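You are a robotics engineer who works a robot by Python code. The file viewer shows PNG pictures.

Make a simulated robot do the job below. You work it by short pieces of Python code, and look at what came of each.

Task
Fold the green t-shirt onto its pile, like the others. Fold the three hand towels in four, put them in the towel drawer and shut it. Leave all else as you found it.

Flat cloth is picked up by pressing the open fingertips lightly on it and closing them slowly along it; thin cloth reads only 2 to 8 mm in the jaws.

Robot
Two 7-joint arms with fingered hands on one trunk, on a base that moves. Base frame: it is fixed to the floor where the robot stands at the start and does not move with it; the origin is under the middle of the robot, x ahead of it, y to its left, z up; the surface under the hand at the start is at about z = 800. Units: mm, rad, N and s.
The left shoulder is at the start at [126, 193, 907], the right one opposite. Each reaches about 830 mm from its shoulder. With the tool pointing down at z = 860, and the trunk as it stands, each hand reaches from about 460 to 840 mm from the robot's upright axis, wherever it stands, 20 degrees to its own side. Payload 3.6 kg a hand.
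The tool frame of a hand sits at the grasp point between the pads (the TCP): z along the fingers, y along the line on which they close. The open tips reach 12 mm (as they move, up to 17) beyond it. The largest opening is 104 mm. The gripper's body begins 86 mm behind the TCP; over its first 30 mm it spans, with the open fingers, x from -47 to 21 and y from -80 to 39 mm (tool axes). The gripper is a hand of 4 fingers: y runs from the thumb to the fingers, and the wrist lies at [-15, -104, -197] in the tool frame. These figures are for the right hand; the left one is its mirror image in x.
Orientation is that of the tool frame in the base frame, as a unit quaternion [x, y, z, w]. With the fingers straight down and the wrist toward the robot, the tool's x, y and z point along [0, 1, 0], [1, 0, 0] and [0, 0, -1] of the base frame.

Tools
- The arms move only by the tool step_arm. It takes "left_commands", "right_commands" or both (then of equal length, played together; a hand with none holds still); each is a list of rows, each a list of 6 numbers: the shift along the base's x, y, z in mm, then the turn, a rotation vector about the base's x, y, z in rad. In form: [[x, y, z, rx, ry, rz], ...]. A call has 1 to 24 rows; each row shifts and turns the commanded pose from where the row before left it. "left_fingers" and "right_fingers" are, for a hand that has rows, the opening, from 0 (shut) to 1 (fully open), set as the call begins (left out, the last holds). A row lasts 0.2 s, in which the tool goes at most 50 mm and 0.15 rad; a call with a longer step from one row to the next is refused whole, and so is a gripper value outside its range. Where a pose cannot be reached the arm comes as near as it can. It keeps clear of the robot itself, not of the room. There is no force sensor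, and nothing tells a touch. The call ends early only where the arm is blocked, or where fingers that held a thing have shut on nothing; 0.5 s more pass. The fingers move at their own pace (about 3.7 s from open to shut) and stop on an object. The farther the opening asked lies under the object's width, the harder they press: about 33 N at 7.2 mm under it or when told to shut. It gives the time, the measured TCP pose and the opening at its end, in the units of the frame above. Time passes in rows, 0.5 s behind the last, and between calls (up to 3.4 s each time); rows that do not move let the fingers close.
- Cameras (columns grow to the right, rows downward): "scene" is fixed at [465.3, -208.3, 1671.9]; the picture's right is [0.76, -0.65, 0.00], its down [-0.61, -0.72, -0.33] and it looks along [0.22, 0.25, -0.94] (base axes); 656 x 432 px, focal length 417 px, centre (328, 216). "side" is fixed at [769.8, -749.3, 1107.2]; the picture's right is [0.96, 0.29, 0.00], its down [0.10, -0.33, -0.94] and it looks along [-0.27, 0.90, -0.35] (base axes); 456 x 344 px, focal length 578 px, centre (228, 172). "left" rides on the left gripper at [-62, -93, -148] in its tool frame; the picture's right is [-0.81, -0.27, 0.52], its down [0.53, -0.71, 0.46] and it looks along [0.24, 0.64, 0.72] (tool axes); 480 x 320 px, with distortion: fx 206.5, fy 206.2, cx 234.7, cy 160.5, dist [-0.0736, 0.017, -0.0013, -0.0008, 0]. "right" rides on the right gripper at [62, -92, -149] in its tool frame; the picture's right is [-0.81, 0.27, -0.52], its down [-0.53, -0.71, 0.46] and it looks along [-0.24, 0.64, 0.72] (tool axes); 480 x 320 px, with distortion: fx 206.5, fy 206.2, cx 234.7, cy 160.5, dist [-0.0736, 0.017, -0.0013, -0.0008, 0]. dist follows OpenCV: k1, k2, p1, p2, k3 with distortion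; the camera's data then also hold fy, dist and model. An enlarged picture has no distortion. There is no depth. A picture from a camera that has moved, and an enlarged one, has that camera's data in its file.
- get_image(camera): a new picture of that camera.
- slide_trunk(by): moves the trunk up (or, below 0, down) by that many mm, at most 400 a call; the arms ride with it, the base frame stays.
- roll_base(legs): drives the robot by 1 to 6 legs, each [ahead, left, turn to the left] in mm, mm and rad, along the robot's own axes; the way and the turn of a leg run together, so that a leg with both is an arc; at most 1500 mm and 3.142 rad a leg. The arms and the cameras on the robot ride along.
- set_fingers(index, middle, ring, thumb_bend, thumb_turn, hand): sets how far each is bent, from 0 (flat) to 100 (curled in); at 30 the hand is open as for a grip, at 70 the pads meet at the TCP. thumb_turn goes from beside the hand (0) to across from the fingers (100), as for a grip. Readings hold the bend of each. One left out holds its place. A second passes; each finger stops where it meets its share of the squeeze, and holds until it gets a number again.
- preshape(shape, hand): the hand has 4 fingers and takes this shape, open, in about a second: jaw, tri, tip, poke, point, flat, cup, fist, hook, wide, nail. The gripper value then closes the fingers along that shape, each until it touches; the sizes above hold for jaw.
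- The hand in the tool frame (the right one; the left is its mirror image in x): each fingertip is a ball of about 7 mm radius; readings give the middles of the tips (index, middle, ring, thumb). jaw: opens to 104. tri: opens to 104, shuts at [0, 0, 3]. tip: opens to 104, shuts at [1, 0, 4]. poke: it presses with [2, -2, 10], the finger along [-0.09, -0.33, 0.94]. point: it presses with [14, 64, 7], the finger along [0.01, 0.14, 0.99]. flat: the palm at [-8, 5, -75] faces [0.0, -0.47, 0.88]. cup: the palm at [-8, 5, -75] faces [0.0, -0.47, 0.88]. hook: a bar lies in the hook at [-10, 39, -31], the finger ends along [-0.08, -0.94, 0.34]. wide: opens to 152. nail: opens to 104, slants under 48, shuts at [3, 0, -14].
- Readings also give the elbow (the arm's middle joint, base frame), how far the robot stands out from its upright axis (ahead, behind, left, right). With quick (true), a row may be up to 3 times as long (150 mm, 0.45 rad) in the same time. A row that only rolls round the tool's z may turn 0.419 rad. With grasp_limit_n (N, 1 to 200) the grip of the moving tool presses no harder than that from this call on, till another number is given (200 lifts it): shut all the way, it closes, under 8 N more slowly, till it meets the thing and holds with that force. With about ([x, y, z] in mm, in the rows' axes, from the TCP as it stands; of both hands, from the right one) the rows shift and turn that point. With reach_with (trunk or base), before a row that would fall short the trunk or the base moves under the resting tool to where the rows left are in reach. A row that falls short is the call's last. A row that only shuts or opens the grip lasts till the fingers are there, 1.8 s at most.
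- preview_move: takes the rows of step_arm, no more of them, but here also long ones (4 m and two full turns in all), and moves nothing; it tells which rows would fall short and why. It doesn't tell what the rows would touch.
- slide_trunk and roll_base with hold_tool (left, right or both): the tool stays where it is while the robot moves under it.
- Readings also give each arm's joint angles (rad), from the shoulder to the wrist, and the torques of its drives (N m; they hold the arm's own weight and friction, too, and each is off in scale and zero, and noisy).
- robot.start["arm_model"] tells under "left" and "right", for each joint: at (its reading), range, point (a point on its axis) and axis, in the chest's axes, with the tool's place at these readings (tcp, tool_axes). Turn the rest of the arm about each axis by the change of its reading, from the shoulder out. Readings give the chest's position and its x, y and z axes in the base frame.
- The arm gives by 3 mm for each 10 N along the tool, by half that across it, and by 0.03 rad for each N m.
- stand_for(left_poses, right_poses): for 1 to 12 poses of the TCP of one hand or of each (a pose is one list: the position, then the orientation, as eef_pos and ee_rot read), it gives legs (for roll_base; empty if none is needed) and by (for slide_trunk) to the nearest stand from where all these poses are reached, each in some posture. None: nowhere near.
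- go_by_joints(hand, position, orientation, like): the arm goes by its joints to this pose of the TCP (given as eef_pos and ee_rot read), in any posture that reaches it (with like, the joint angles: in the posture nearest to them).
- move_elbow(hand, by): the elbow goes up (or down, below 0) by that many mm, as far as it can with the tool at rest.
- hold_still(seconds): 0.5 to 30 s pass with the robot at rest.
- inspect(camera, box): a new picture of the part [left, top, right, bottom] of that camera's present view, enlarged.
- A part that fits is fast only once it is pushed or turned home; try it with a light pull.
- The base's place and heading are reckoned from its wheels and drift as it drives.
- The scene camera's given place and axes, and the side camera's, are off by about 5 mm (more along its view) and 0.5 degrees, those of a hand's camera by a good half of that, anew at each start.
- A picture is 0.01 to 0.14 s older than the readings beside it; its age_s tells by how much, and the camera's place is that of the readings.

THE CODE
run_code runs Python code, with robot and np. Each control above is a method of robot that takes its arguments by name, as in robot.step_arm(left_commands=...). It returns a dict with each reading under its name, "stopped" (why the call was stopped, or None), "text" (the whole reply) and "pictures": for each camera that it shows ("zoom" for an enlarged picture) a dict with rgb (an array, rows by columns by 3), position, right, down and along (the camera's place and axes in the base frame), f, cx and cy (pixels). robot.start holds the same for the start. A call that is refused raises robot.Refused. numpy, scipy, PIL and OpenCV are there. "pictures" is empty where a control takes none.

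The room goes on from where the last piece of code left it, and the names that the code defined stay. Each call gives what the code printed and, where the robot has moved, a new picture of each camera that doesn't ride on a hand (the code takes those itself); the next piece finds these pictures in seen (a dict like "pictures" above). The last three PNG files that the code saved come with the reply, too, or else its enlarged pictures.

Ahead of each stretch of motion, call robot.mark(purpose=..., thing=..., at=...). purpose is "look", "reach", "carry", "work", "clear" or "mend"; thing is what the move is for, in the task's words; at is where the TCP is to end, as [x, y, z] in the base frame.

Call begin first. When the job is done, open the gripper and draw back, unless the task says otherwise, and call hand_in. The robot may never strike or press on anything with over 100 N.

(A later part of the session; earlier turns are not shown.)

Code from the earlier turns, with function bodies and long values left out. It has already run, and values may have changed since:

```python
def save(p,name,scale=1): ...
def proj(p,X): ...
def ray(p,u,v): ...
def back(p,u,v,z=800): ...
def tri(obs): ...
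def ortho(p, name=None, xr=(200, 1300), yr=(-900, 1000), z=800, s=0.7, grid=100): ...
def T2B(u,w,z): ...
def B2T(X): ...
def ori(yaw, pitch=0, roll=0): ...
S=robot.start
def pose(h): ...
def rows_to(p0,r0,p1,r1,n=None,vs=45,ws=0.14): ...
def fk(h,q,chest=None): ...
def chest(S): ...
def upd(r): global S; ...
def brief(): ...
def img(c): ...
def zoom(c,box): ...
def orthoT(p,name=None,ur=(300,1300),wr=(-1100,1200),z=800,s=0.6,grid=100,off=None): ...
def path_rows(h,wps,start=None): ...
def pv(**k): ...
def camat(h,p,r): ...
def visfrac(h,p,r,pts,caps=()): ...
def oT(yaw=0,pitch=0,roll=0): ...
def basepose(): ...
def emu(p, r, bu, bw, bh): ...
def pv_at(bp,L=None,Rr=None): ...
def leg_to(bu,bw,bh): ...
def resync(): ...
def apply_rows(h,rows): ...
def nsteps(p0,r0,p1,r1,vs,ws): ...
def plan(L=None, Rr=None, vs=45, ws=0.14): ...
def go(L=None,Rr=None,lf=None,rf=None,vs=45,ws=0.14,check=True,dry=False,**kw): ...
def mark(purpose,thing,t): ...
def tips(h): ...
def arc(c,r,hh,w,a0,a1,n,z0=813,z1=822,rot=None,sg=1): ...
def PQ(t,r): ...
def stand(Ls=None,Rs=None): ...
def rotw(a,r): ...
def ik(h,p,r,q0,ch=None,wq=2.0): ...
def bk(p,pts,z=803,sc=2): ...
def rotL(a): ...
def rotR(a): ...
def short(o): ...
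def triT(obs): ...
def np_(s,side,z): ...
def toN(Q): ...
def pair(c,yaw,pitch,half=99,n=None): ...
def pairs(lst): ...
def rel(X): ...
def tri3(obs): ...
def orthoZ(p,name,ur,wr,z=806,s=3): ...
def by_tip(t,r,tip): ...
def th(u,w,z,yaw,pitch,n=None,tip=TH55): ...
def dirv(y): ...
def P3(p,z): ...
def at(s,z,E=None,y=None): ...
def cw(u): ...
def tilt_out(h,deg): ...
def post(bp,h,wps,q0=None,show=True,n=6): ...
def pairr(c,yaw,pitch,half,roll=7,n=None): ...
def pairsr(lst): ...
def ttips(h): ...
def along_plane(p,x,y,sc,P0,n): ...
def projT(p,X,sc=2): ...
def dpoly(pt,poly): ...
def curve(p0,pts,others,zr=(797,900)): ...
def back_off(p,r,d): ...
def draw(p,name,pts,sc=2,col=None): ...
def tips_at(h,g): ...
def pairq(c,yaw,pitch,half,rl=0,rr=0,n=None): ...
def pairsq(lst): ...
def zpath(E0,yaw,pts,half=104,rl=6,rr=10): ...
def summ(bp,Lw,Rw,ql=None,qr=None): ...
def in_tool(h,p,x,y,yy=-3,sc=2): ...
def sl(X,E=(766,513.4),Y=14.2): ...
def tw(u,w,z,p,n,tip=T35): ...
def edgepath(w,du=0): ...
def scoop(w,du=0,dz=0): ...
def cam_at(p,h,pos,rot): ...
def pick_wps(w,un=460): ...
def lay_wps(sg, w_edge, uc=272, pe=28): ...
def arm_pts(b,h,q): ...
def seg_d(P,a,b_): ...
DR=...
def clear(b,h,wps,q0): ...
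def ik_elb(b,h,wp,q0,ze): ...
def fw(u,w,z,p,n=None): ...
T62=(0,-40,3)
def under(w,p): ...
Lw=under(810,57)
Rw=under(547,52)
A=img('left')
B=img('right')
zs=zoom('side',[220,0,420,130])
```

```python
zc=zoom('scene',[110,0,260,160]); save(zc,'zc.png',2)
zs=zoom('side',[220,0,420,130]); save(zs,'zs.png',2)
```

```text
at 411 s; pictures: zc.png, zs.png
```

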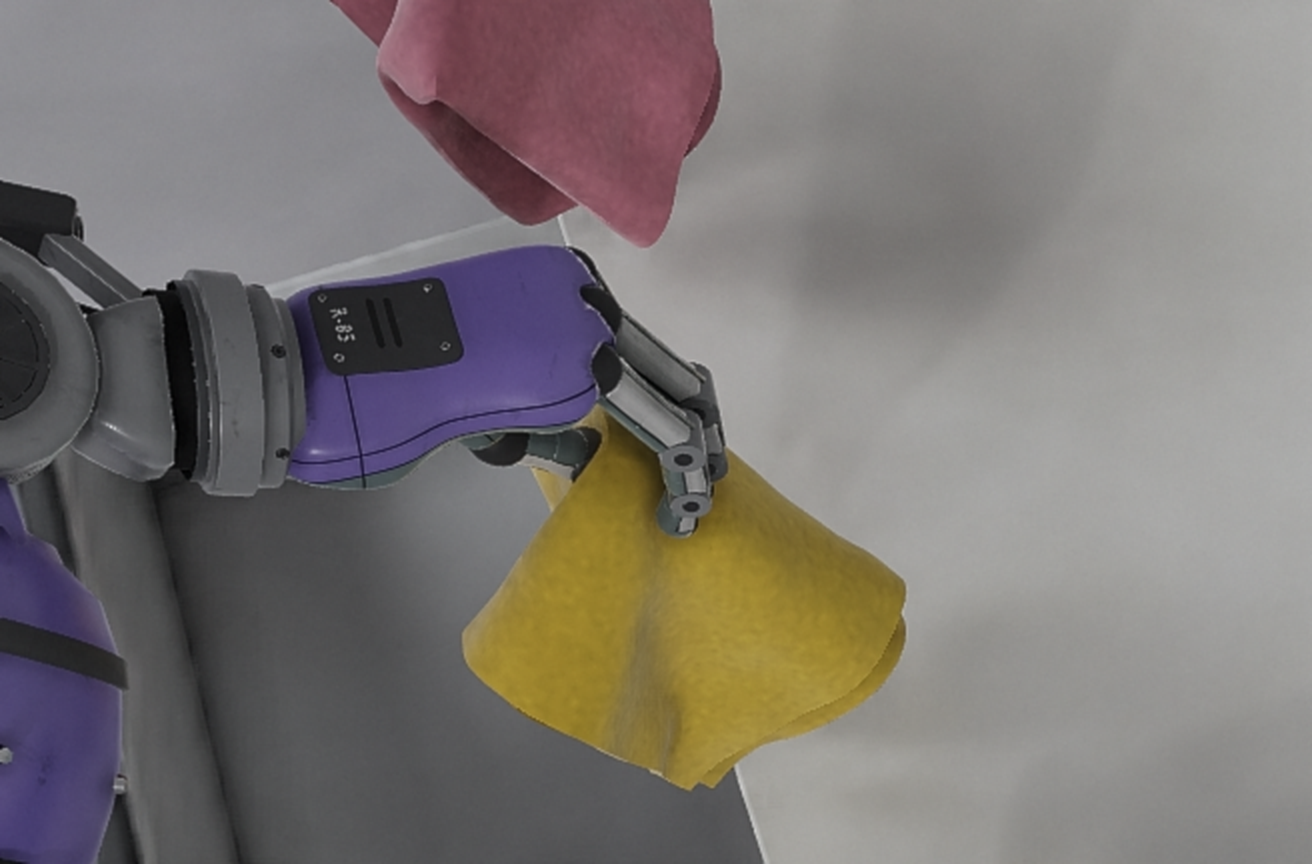

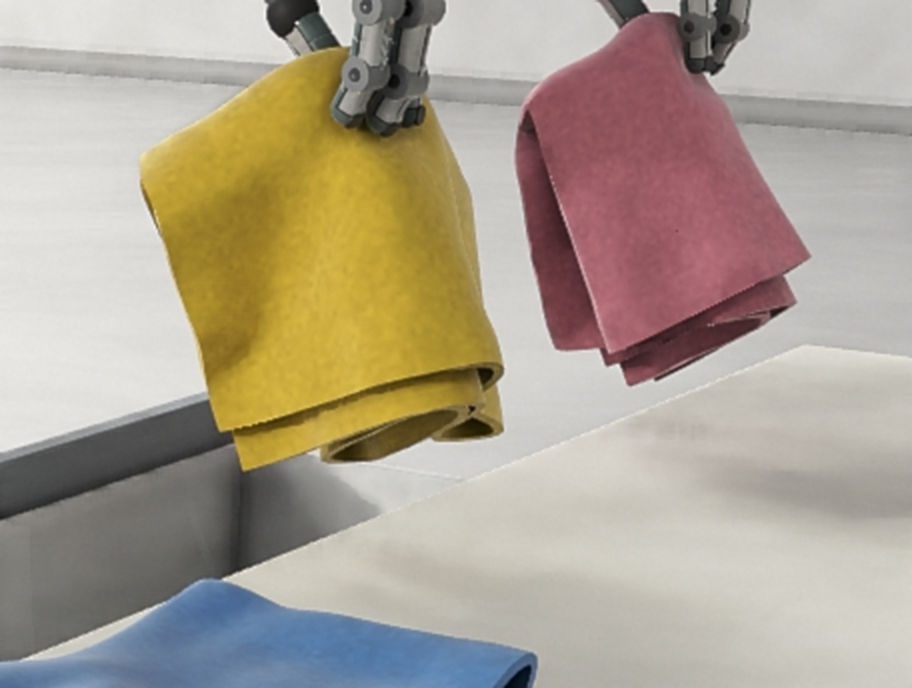

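```python
print(brief())
print(DR)
```

```text
left T [438.6 849.2 995.6] B [695.8, 655.3, 995.6] open 0.0 q [ 2.19  0.78 -1.56  1.8   0.69 -1.12  1.22] elb [  91. 1094. 1126.]
right T [438.2 547.  996. ] B [595.0, 370.4, 996.0] open 0.0 q [ 1.8   0.73 -1.03  1.82  0.55 -1.31  0.95] elb [  96.  319. 1043.]
base [17.3, 736.1, -0.333] chest [77.9, 714.6, 1120.6] [0.8018, -0.2742, -0.531] trunk [-342.0, 194.0] out [700.0, 280.0, 460.0, 460.0] clock 406.1
None
{'panel': ((115, 400, 764), (115, 962, 764)), 'rw': ((123, 416, 727), (405, 416, 727)), 'lw': ((123, 946, 727), (405, 946, 727)), 'tab': ((405, 0, 795), (405, 1149, 795))}
at 411 s; pictures: none, as the robot has not moved
```

```python
sc_=img('scene'); sd_=img('side'); A=img('left'); B=img('right')
save(sc_,'scene.png',2); save(A,'L.png',2); save(B,'R.png',2)
print(S['left_fingertips'],ttips('left'),ttips('right'))
print({k:v for k,v in S.items() if 'bend' in k or 'finger' in k})
```

```text
[[-7.1, 6.7, 5.7], [12.1, 5.5, 5.8], [26.8, -2.2, -0.9], [-0.4, -14.4, 3.1]] [[ -7.1   6.7   5.7]
 [ 12.1   5.5   5.8]
 [ 26.8  -2.2  -0.9]
 [ -0.4 -14.4   3.1]] [[  6.6   3.3   4. ]
 [-11.1   2.4   5.2]
 [-25.7  -4.3  -2.2]
 [  2.6 -17.    3.7]]
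{'left_bend': [66.0, 69.0, 72.0, 67.0, 100.0], 'left_fingertips': [[-7.1, 6.7, 5.7], [12.1, 5.5, 5.8], [26.8, -2.2, -0.9], [-0.4, -14.4, 3.1]], 'right_bend': [69.0, 71.0, 73.0, 66.0, 100.0], 'right_fingertips': [[6.6, 3.3, 4.0], [-11.1, 2.4, 5.2], [-25.7, -4.3, -2.2], [2.6, -17.0, 3.7]]}
at 411 s; pictures: scene.png, L.png, R.png
```

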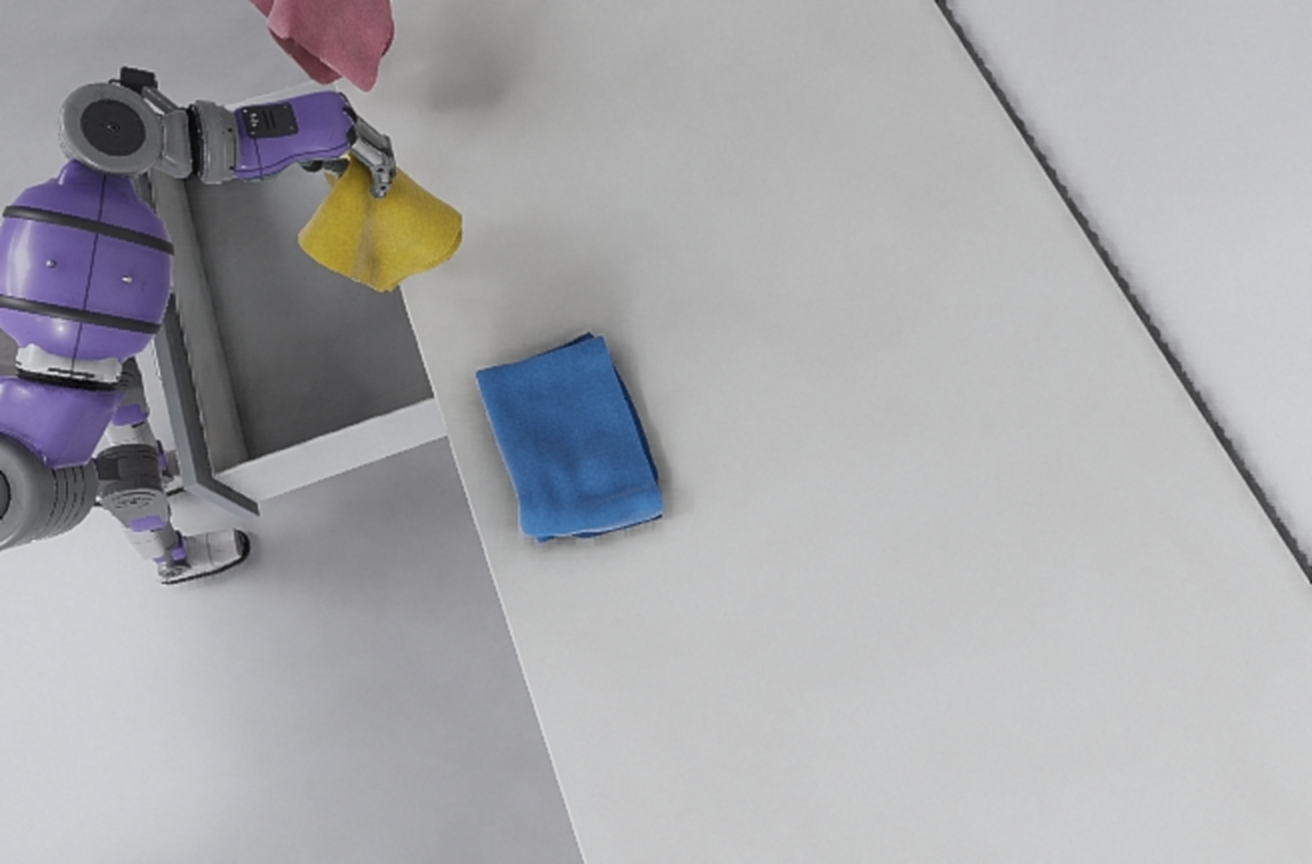

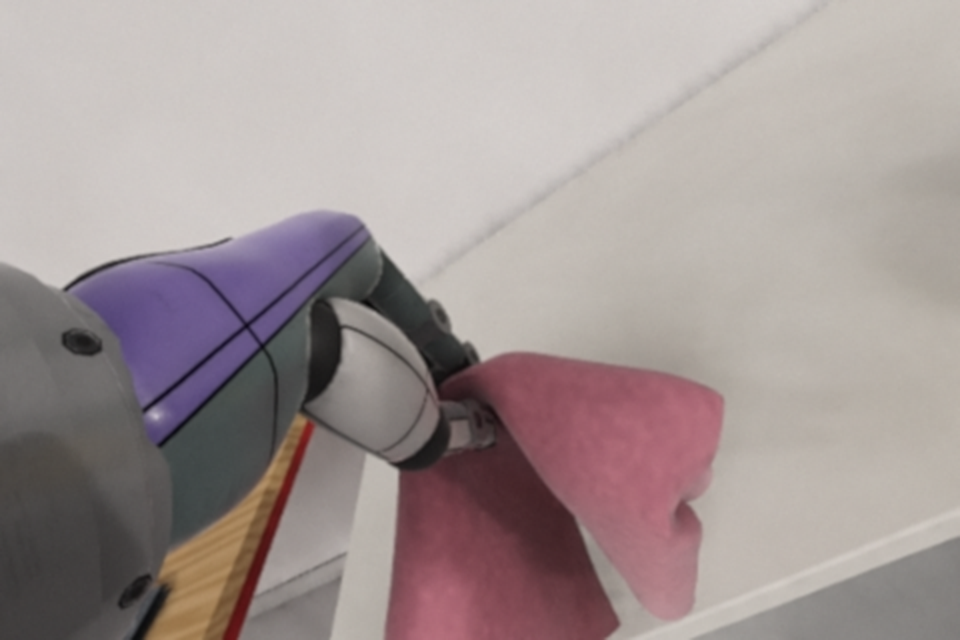

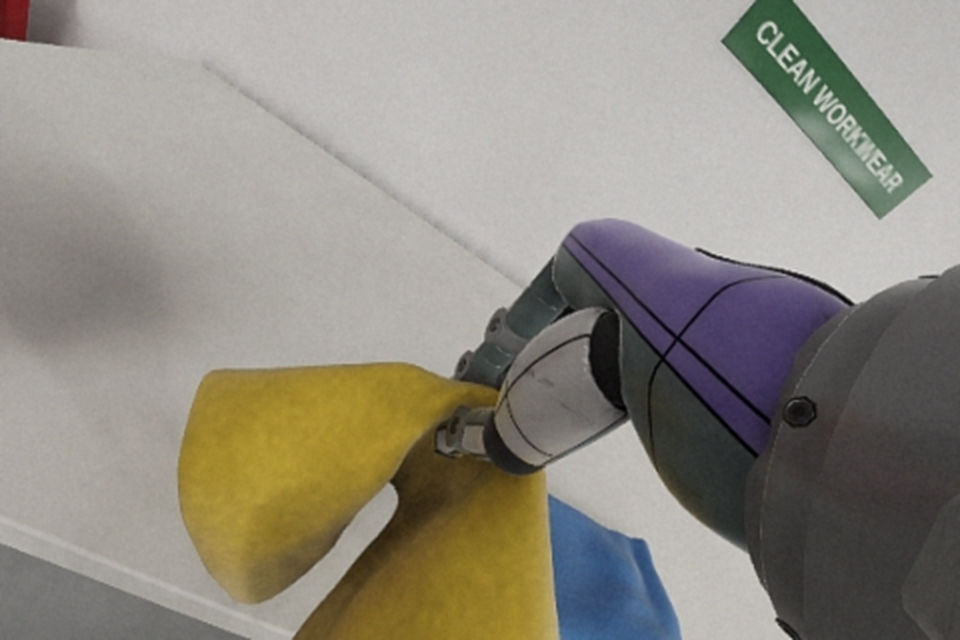

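```python
def fakecam(h,t,r,ref):
    p0,r0=pose(h); c=dict(ref); M=r*r0.inv()
    c['position']=T2B(*t)+M.apply(np.array(ref['position'])-p0)
    for k in ('right','down','along'): c[k]=M.apply(np.array(ref[k],float))
    return c
slot=[(165,900,625),(385,900,625),(385,740,625),(165,740,625)]
for t,y in [((439,1130,1000),0),((450,1130,1000),-30),((480,1100,1000),-45),((500,1100,1000),-60),((520,1050,1000),-75),((520,1050,1000),-90)]:
    c=fakecam('left',t,oT(y,22),A)
    o,q=post(basepose(),'left',[(t,oT(y,22))],show=False)
    print(t,y,[tuple(np.round(projT(c,X,2)[0]).astype(int)) for X in slot],np.round(o,2))
```

```text
(439, 1130, 1000) 0 [(np.int64(4053), np.int64(2919)), (np.int64(1173), np.int64(661)), (np.int64(1578), np.int64(553)), (np.int64(24865), np.int64(10084))] [[3.00000e-02 7.60000e-01 1.11998e+03]]
(450, 1130, 1000) -30 [(np.int64(1907), np.int64(824)), (np.int64(963), np.int64(494)), (np.int64(1035), np.int64(352)), (np.int64(1870), np.int64(467))] [[5.00000e-02 7.70000e-01 1.10102e+03]]
(480, 1100, 1000) -45 [(np.int64(1640), np.int64(636)), (np.int64(914), np.int64(490)), (np.int64(923), np.int64(350)), (np.int64(1453), np.int64(360))] [[1.17100e+01 1.60000e-01 1.12653e+03]]
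(500, 1100, 1000) -60 [(np.int64(1345), np.int64(457)), (np.int64(861), np.int64(457)), (np.int64(828), np.int64(337)), (np.int64(1161), np.int64(289))] [[5.27300e+01 1.60000e-01 1.12591e+03]]
(520, 1050, 1000) -75 [(np.int64(1203), np.int64(411)), (np.int64(833), np.int64(476)), (np.int64(766), np.int64(362)), (np.int64(1010), np.int64(288))] [[7.73900e+01 1.60000e-01 1.12697e+03]]
(520, 1050, 1000) -90 [(np.int64(1002), np.int64(354)), (np.int64(769), np.int64(460)), (np.int64(690), np.int64(370)), (np.int64(853), np.int64(284))] [[1.06370e+02 1.60000e-01 1.13043e+03]]
at 411 s; pictures: none, as the robot has not moved
```

```python
b=basepose()
for yaw in (90,80):
  wps=[((275,865,960),oT(yaw,30)),((275,865,800),oT(yaw,33)),((275,860,765),oT(yaw,35)),((275,825,740),oT(yaw,35)),((275,790,710),oT(yaw,32)),((275,755,675),oT(yaw,28)),((275,735,648),oT(yaw,24))]
  o,q=post(b,'right',[((360,720,990),oT(yaw/2,26))]+wps)
  print(clear(b,'right',wps,post(b,'right',[((360,720,990),oT(yaw/2,26))],show=False)[1])[0])
```

```text
   r [360 720 990] res 0.0 q [ 1.78  0.65 -1.09  1.91  0.94 -0.89  0.47] marg 0.61 elbz 1031
   r [275 865 960] res 0.0 q [ 1.7   0.3  -1.07  1.56  1.72 -0.87 -0.6 ] marg 0.70 elbz 995
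   r [275 865 800] res 0.0 q [ 1.38  0.24 -1.06  1.34  1.8  -0.79 -1.09] marg 0.65 elbz 910
   r [275 860 765] res 0.0 q [ 1.31  0.22 -1.01  1.24  1.86 -0.81 -1.28] marg 0.62 elbz 892
   r [275 825 740] res 0.0 q [ 1.25  0.27 -0.97  1.22  1.92 -0.86 -1.39] marg 0.67 elbz 884
   r [275 790 710] res 0.0 q [ 1.23  0.32 -0.97  1.19  1.92 -0.89 -1.44] marg 0.72 elbz 882
   r [275 755 675] res 0.0 q [ 1.22  0.35 -0.97  1.13  1.91 -0.93 -1.51] marg 0.75 elbz 881
   r [275 735 648] res 0.0 q [ 1.22  0.35 -0.99  1.08  1.89 -0.93 -1.53] marg 0.75 elbz 881
['165panel0', '80panel0', '52panel2', '34panel2', '23panel2', '12panel2', '7panel2']
   r [360 720 990] res 0.0 q [ 1.77  0.63 -1.09  1.95  0.81 -0.96  0.61] marg 0.57 elbz 1029
   r [275 865 960] res 0.0 q [ 1.75  0.37 -1.18  1.72  1.47 -0.7  -0.24] marg 0.77 elbz 1007
   r [275 865 800] res 0.0 q [ 1.41  0.34 -1.2   1.51  1.62 -0.51 -0.78] marg 0.74 elbz 917
   r [275 860 765] res 0.0 q [ 1.3   0.31 -1.13  1.42  1.74 -0.53 -1.03] marg 0.71 elbz 893
   r [275 825 740] res 0.0 q [ 1.23  0.36 -1.06  1.4   1.83 -0.58 -1.2 ] marg 0.76 elbz 882
   r [275 790 710] res 0.0 q [ 1.19  0.4  -1.05  1.37  1.86 -0.63 -1.27] marg 0.81 elbz 879
   r [275 755 675] res 0.0 q [ 1.17  0.44 -1.04  1.31  1.87 -0.67 -1.34] marg 0.84 elbz 878
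   r [275 735 648] res 0.0 q [ 1.18  0.44 -1.06  1.25  1.85 -0.69 -1.35] marg 0.84 elbz 879
['176panel0', '80panel2', '44panel2', '23panel2', '12panel2', '1panel2', '-4panel2']
at 411 s; pictures: none, as the robot has not moved
```

```python
mark('carry','yellow hand towel',(275,865,900))
go([((440,1000,1000),oT(-8,22)),((435,1120,1000),oT(-18,22)),((435,1120,1000),oT(-18,22))],
   [((370,690,995),oT(42,25)),((280,850,965),oT(86,30)),((275,865,900),oT(90,32))],vs=35,ws=0.12)
brief()
sc_=img('scene'); B=img('right'); z=zoom('scene',[60,20,240,150])
save(B,'R.png',2); save(z,'z.png')
```

```text
left at [ 433.8 1118.9 1000.8] err [-1.2 -1.1  0.8] ang 0.3 open 0.0
right at [273.7 865.3 900.6] err [-1.3  0.3  0.6] ang 0.2 open 0.0
left T [ 433.8 1118.9 1000.8] B [780.8, 911.3, 1000.8] open 0.0 q [ 2.14  1.2  -1.48  1.28  1.89 -0.68 -0.4 ] elb [ -13. 1174. 1115.]
right T [273.7 865.3 900.6] B [545.6, 725.2, 900.6] open 0.0 q [ 1.59  0.31 -1.11  1.52  1.76 -0.79 -0.77] elb [124. 440. 964.]
base [17.4, 736.1, -0.333] chest [77.8, 714.6, 1120.6] [0.8018, -0.2742, -0.531] trunk [-342.0, 194.0] out [700.0, 280.0, 570.0, 340.0] clock 414.5
at 415 s; pictures: scene, side, R.png, z.png
```

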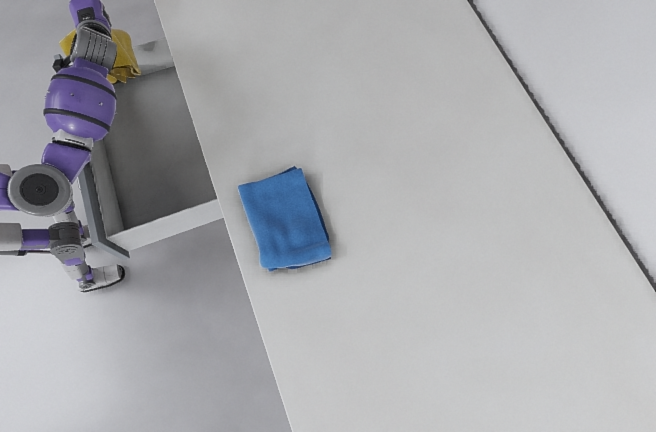

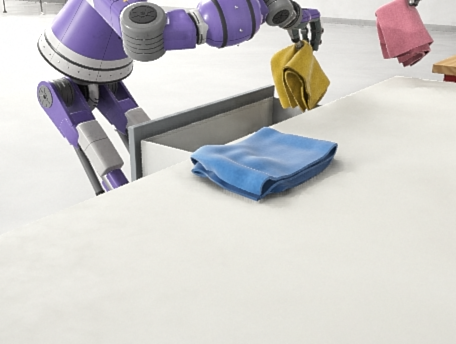

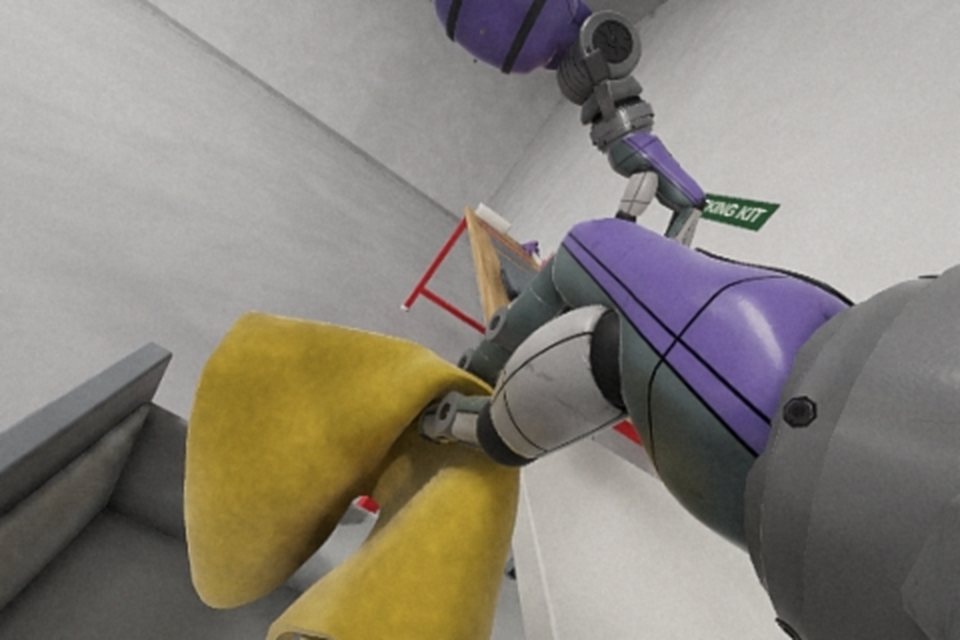

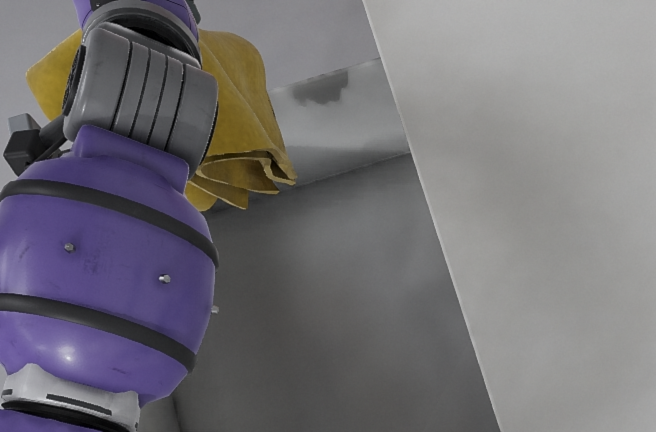

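```python
zs=zoom('side',[250,25,350,125]); zc=zoom('scene',[50,15,150,105]); zp=zoom('side',[355,0,455,85])
save(zs,'zs.png',2); save(zc,'zc.png',2); save(zp,'zp.png',2)
print(zs['rgb'].shape,zc['rgb'].shape)
```

```text
(344, 456, 3) (432, 656, 3)
at 418 s; pictures: zs.png, zc.png, zp.png
```

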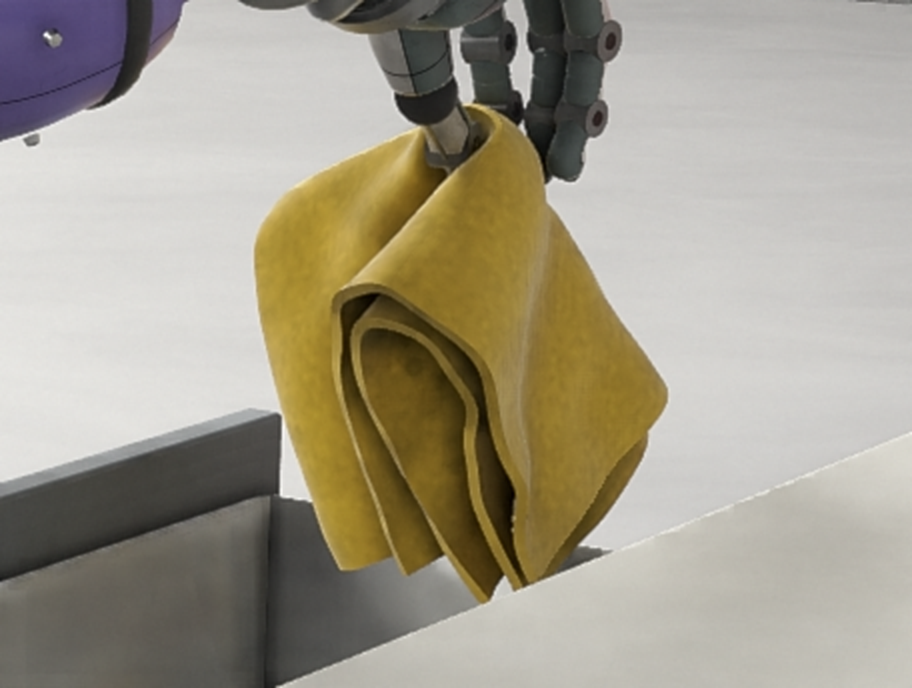

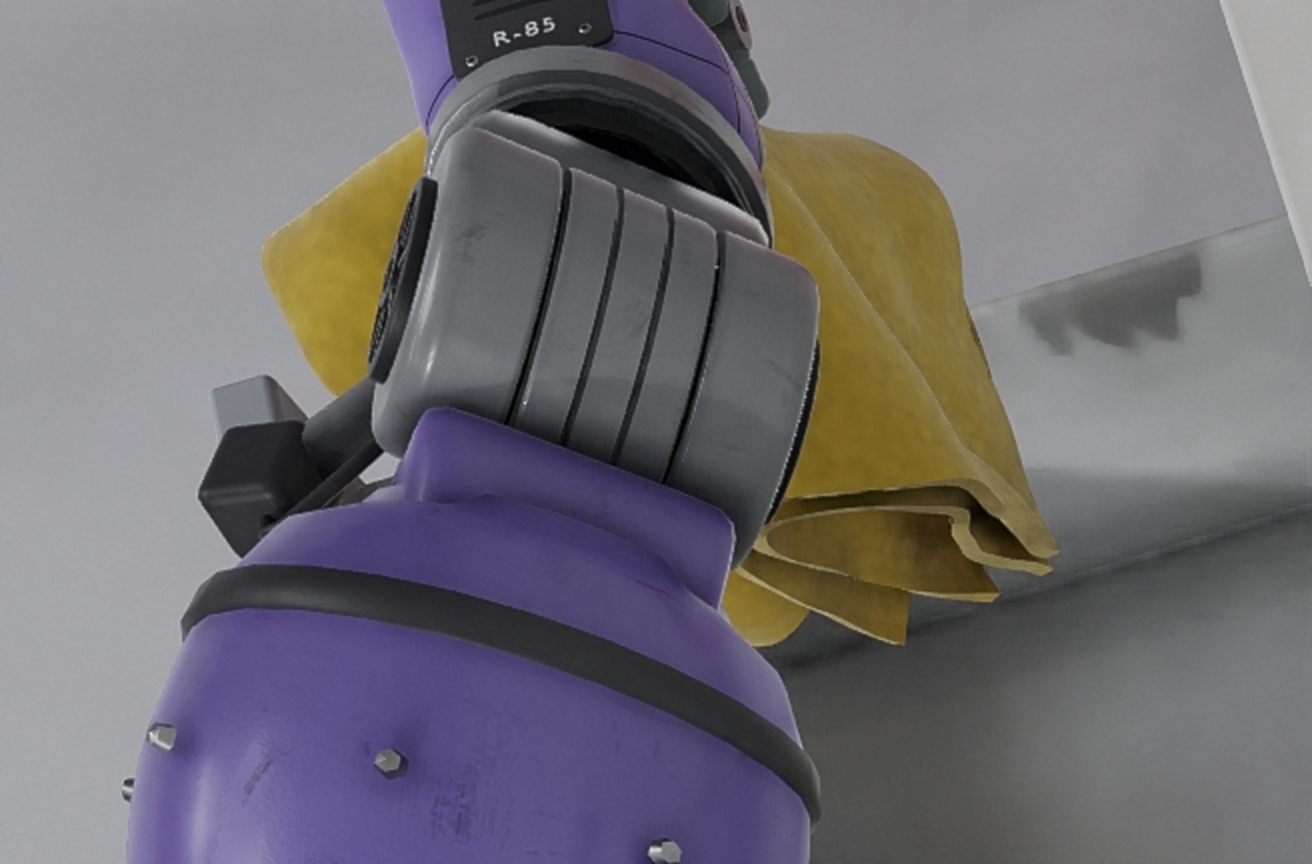

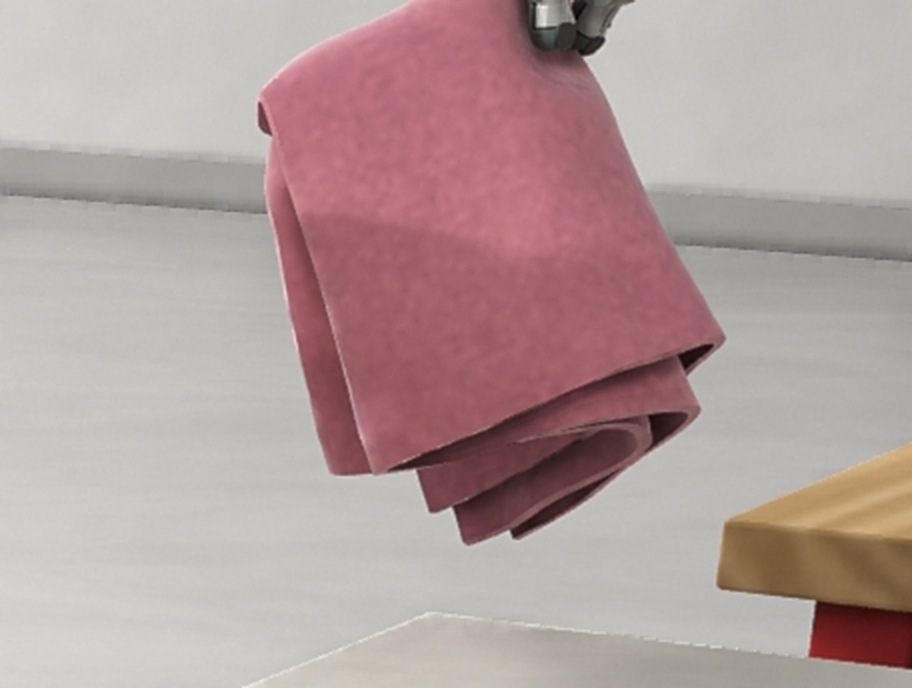

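```python
for nm,o in {'c1':[(zc,905,643),(zs,407,574)],'c2':[(zc,997,599),(zs,487,601)],'c3':[(zc,1050,573),(zs,520,595)],'foldend ring':[(zc,735,560),(zs,335,298)],'foldend idx':[(zc,265,245),(zs,262,225)],'corner idx':[(zc,760,645),(zs,343,569)],'ridge':[(zc,940,190),(zs,667,392)]}.items():
    print(nm,triT(o))
print(triT([(zc,265,245),(B,250,315)]),triT([(zs,262,225),(B,250,315)]),triT([(zs,343,569),(B,222,605)]),triT([(zs,335,298),(B,275,630)]))
print(projT(zs,[(274,865,900)]),projT(zc,[(274,865,900)]))
```

```text
c1 (array([261.1, 806.9, 747.7]), array([4., 4.]))
c2 (array([286.2, 821.7, 738. ]), array([3.2, 3.2]))
c3 (array([302.5, 818.9, 743.7]), array([4.3, 4.3]))
foldend ring (array([258.5, 747.4, 857.5]), array([1., 1.]))
foldend idx (array([160.5, 874.3, 860.1]), array([11.7, 11.7]))
corner idx (array([221. , 828.5, 739.4]), array([4.1, 4.1]))
ridge (array([317.7, 894.5, 807.9]), array([2.7, 2.7]))
(array([182.8, 844.2, 895.7]), array([0.3, 0.3])) (array([166.4, 867. , 867.8]), array([15.6, 15.6])) (array([225.6, 834.1, 742.4]), array([11.8, 11.8])) (array([239.3, 779.3, 851. ]), array([0.9, 0.9]))
[[544.50127937 139.23802141]] [[615.0018261   59.92573389]]
at 418 s; pictures: none, as the robot has not moved
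```

```python
b=basepose()
for yaw in (90,75):
    print(yaw)
    o,q=post(b,'right',[((275,855,915),oT(yaw,p)) for p in (10,-10,-20,-30,-40)])
    o,q=post(b,'right',[((275,855,915),oT(yaw,-20)),((275,855,780),oT(yaw,-20)),((275,830,730),oT(yaw,0)),((275,790,660),oT(yaw,24))])
go(None,[((275,855,915),oT(90,-25))],dry=True)
```

```text
90
   r [275 855 915] res 0.0 q [ 1.87  0.23 -1.27  1.47  1.62 -1.02 -0.45] marg 0.63 elbz 1038
   r [275 855 915] res 0.0 q [ 2.05  0.04 -1.39  1.27  1.6  -1.27 -0.35] marg 0.44 elbz 1088
   r [275 855 915] res 0.0 q [ 2.11 -0.09 -1.44  1.12  1.6  -1.4  -0.36] marg 0.32 elbz 1107
   r [275 855 915] res 0.0 q [ 2.16 -0.23 -1.5   0.93  1.6  -1.52 -0.4 ] marg 0.17 elbz 1119
   r [275 855 915] res 1.5 q [ 2.18 -0.4  -1.57  0.68  1.59 -1.64 -0.49] marg 0.00 elbz 1124
   r [275 855 915] res 0.0 q [ 2.11 -0.09 -1.44  1.12  1.59 -1.4  -0.36] marg 0.31 elbz 1106
   r [275 855 780] res 0.0 q [ 1.89 -0.11 -1.57  1.04  1.47 -1.2  -0.43] marg 0.30 elbz 1035
   r [275 830 730] res 0.0 q [ 1.67  0.17 -1.47  1.26  1.5  -0.89 -0.62] marg 0.58 elbz 974
   r [275 790 660] res 0.0 q [ 1.3   0.28 -1.13  1.07  1.91 -0.82 -1.45] marg 0.68 elbz 890
75
   r [275 855 915] res 0.0 q [ 1.86  0.28 -1.29  1.64  1.32 -0.97  0.  ] marg 0.68 elbz 1036
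   r [275 855 915] res 0.0 q [ 2.03  0.06 -1.37  1.37  1.43 -1.27 -0.01] marg 0.47 elbz 1082
   r [275 855 915] res 0.0 q [ 2.08 -0.07 -1.41  1.19  1.48 -1.41 -0.06] marg 0.34 elbz 1100
   r [275 855 915] res 0.0 q [ 2.13 -0.22 -1.45  0.94  1.51 -1.55 -0.14] marg 0.18 elbz 1112
   r [275 855 915] res 3.0 q [ 2.18 -0.4  -1.56  0.63  1.59 -1.64 -0.27] marg 0.00 elbz 1123
   r [275 855 915] res 0.0 q [ 2.1  -0.06 -1.44  1.19  1.51 -1.39 -0.06] marg 0.34 elbz 1105
   r [275 855 780] res 0.0 q [ 1.89 -0.08 -1.58  1.11  1.38 -1.18 -0.11] marg 0.32 elbz 1035
   r [275 830 730] res 0.0 q [ 1.69  0.22 -1.55  1.4   1.25 -0.79 -0.14] marg 0.62 elbz 979
   r [275 790 660] res 0.0 q [ 1.27  0.4  -1.27  1.32  1.74 -0.45 -1.07] marg 0.80 elbz 890
8 ['every row is in reach']
at 419 s; pictures: scene, side
```

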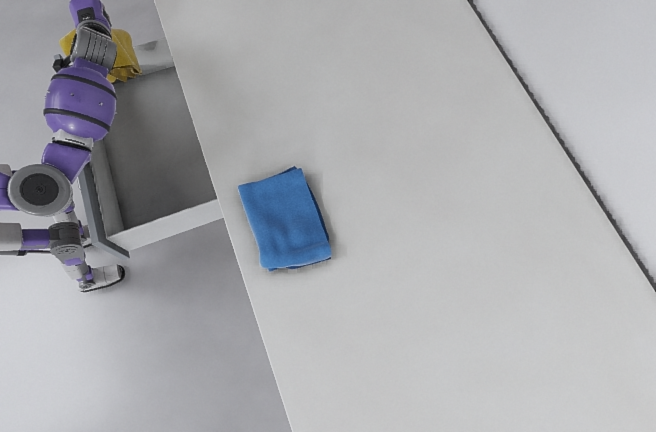

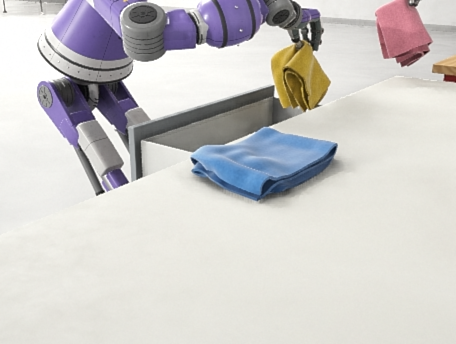

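```python
mark('carry','yellow hand towel',(275,860,905))
go(None,[((275,860,905),oT(90,-20))],ws=0.13)
brief()
zs=zoom('side',[250,25,350,125]); zc=zoom('scene',[50,15,150,105]); B=img('right')
save(zs,'zs.png',2); save(zc,'zc.png',2); save(B,'R.png',2)
```

```text
right at [275.2 859.8 906.1] err [ 0.2 -0.2  1.1] ang 0.2 open 0.0
left T [ 433.9 1118.6 1000.8] B [780.8, 911.0, 1000.8] open 0.0 q [ 2.15  1.21 -1.48  1.28  1.88 -0.69 -0.4 ] elb [ -13. 1174. 1113.]
right T [275.2 859.8 906.1] B [545.2, 719.6, 906.1] open 0.0 q [ 2.14 -0.1  -1.52  1.11  1.66 -1.34 -0.36] elb [ 162.  569. 1112.]
base [17.4, 736.0, -0.333] chest [78.2, 714.3, 1118.7] [0.8008, -0.2738, -0.5327] trunk [-342.0, 194.0] out [700.0, 280.0, 570.0, 260.0] clock 421.3
at 421 s; pictures: scene, side, zs.png, zc.png, R.png
```

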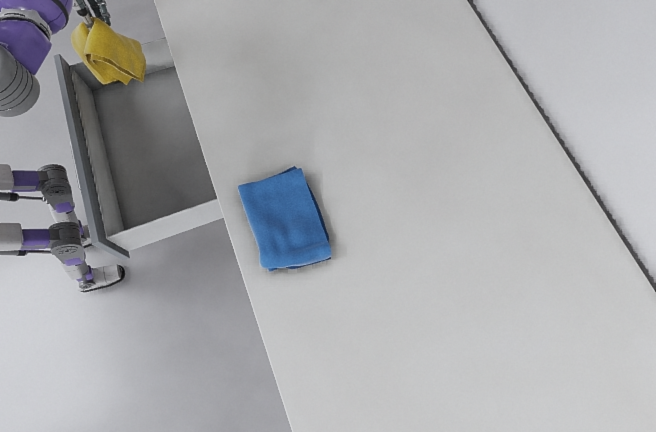

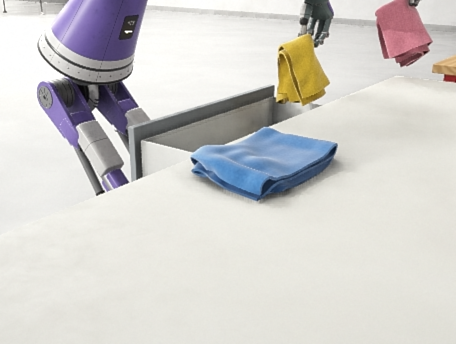

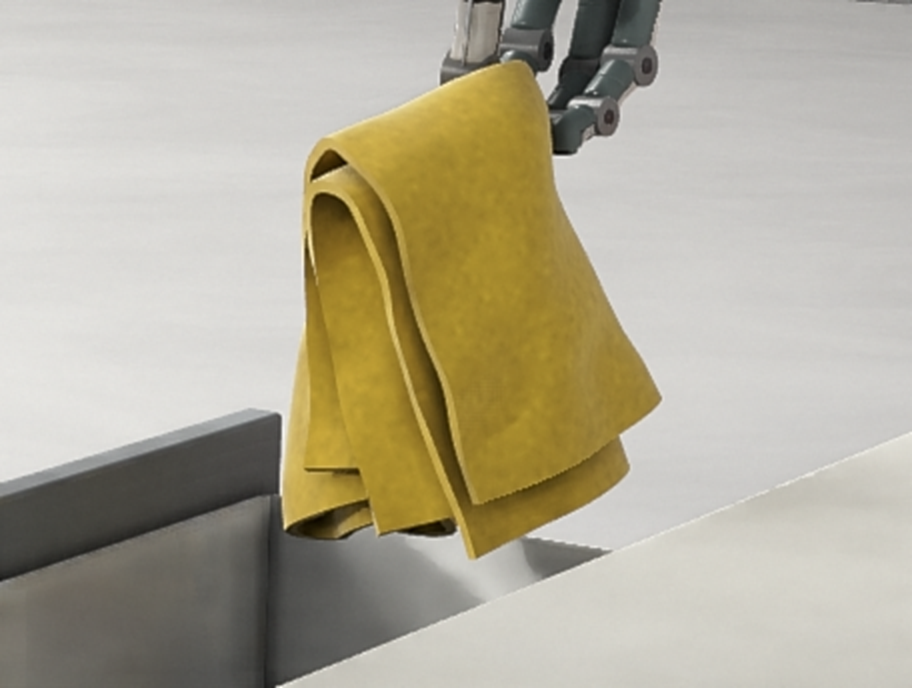

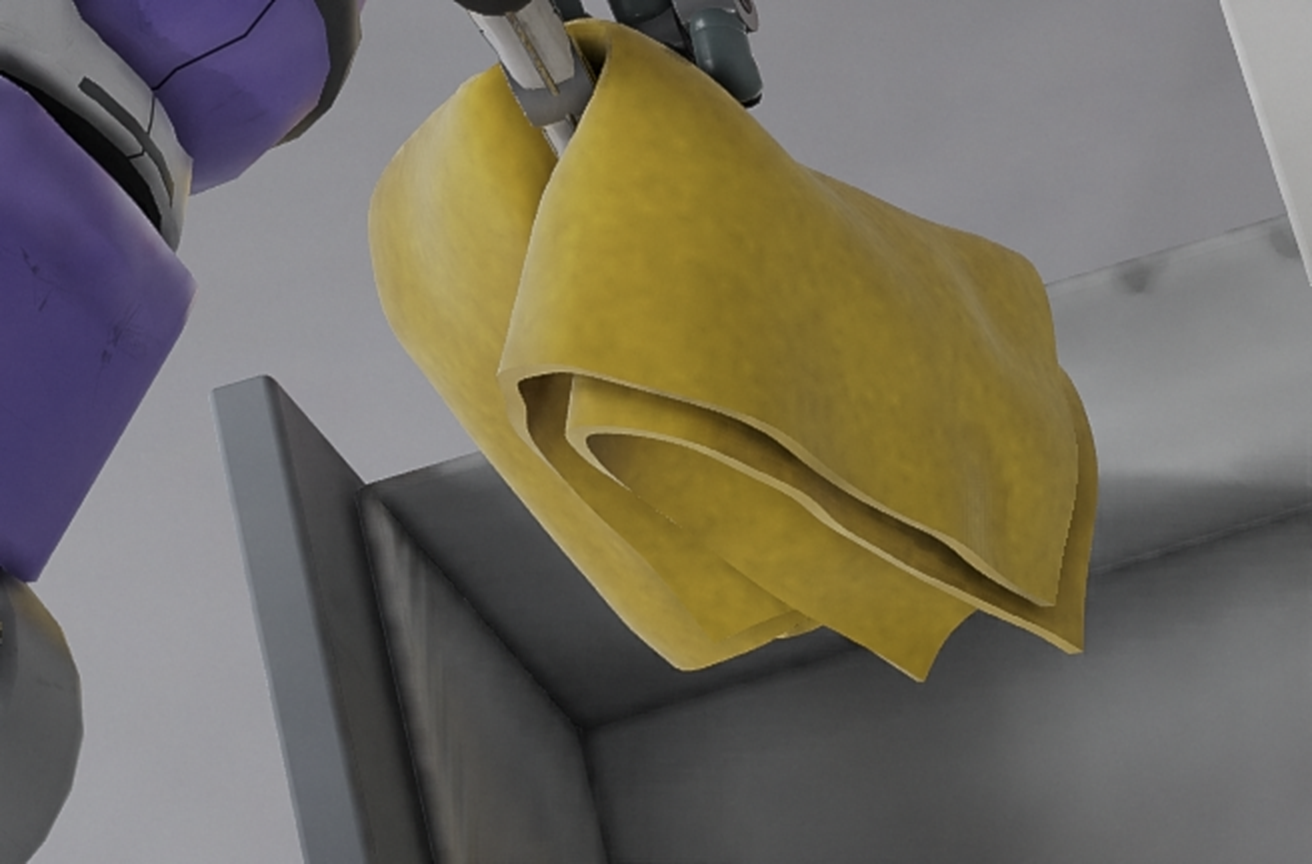

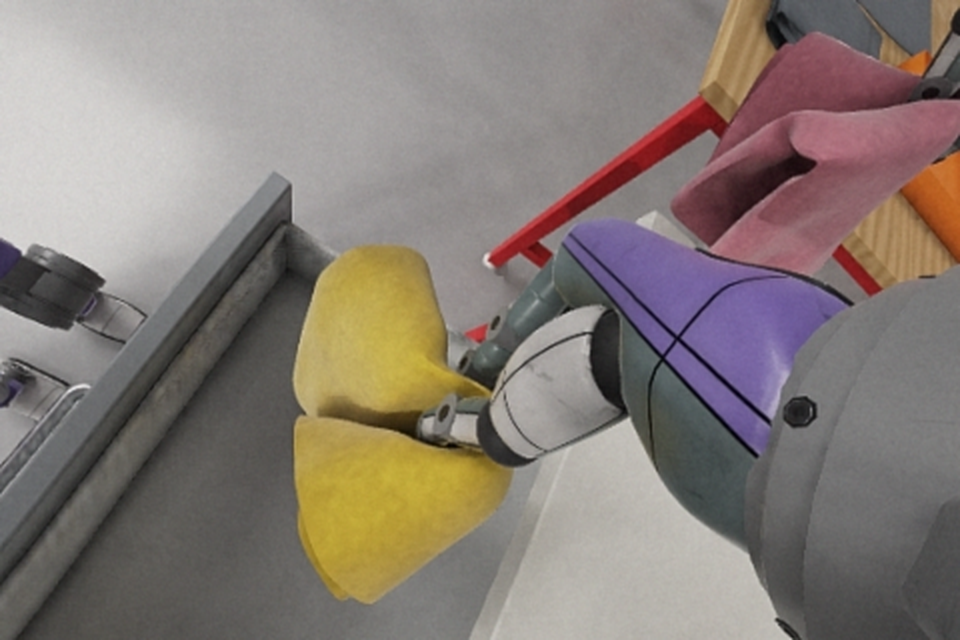

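```python
mark('carry','yellow hand towel',(275,860,815))
go(None,[((275,860,815),oT(90,-20))],vs=32)
r=upd(robot.set_fingers(ring=48,hand='right')); print(r['stopped'],S['right_bend'],ttips('right'))
brief()
zc=zoom('scene',[60,20,180,120]); B=img('right'); zs=zoom('side',[250,45,350,135])
save(zs,'zs.png',1); save(zc,'zc.png',2); save(B,'R.png',2)
```

```text
right at [274.4 860.2 815.6] err [-0.6  0.2  0.6] ang 0.2 open 0.0
None [69.0, 72.0, 51.0, 68.0, 96.0] [[  5.3   3.7   3.4]
 [-10.6  -2.8   2.9]
 [-26.6  31.1  -0.5]
 [ 10.6 -16.    3.8]]
left T [ 433.9 1118.9 1000.6] B [780.9, 911.3, 1000.6] open 0.0 q [ 2.14  1.21 -1.48  1.28  1.89 -0.68 -0.4 ] elb [ -13. 1174. 1115.]
right T [274.5 859.6 815.4] B [544.4, 719.6, 815.4] open 5.0 q [ 1.98 -0.11 -1.61  1.07  1.57 -1.21 -0.4 ] elb [ 158.  573. 1064.]
base [17.4, 736.1, -0.333] chest [77.9, 714.6, 1120.6] [0.8017, -0.2742, -0.5311] trunk [-342.0, 194.0] out [700.0, 280.0, 570.0, 260.0] clock 423.8
at 424 s; pictures: scene, side, zs.png, zc.png, R.png
```

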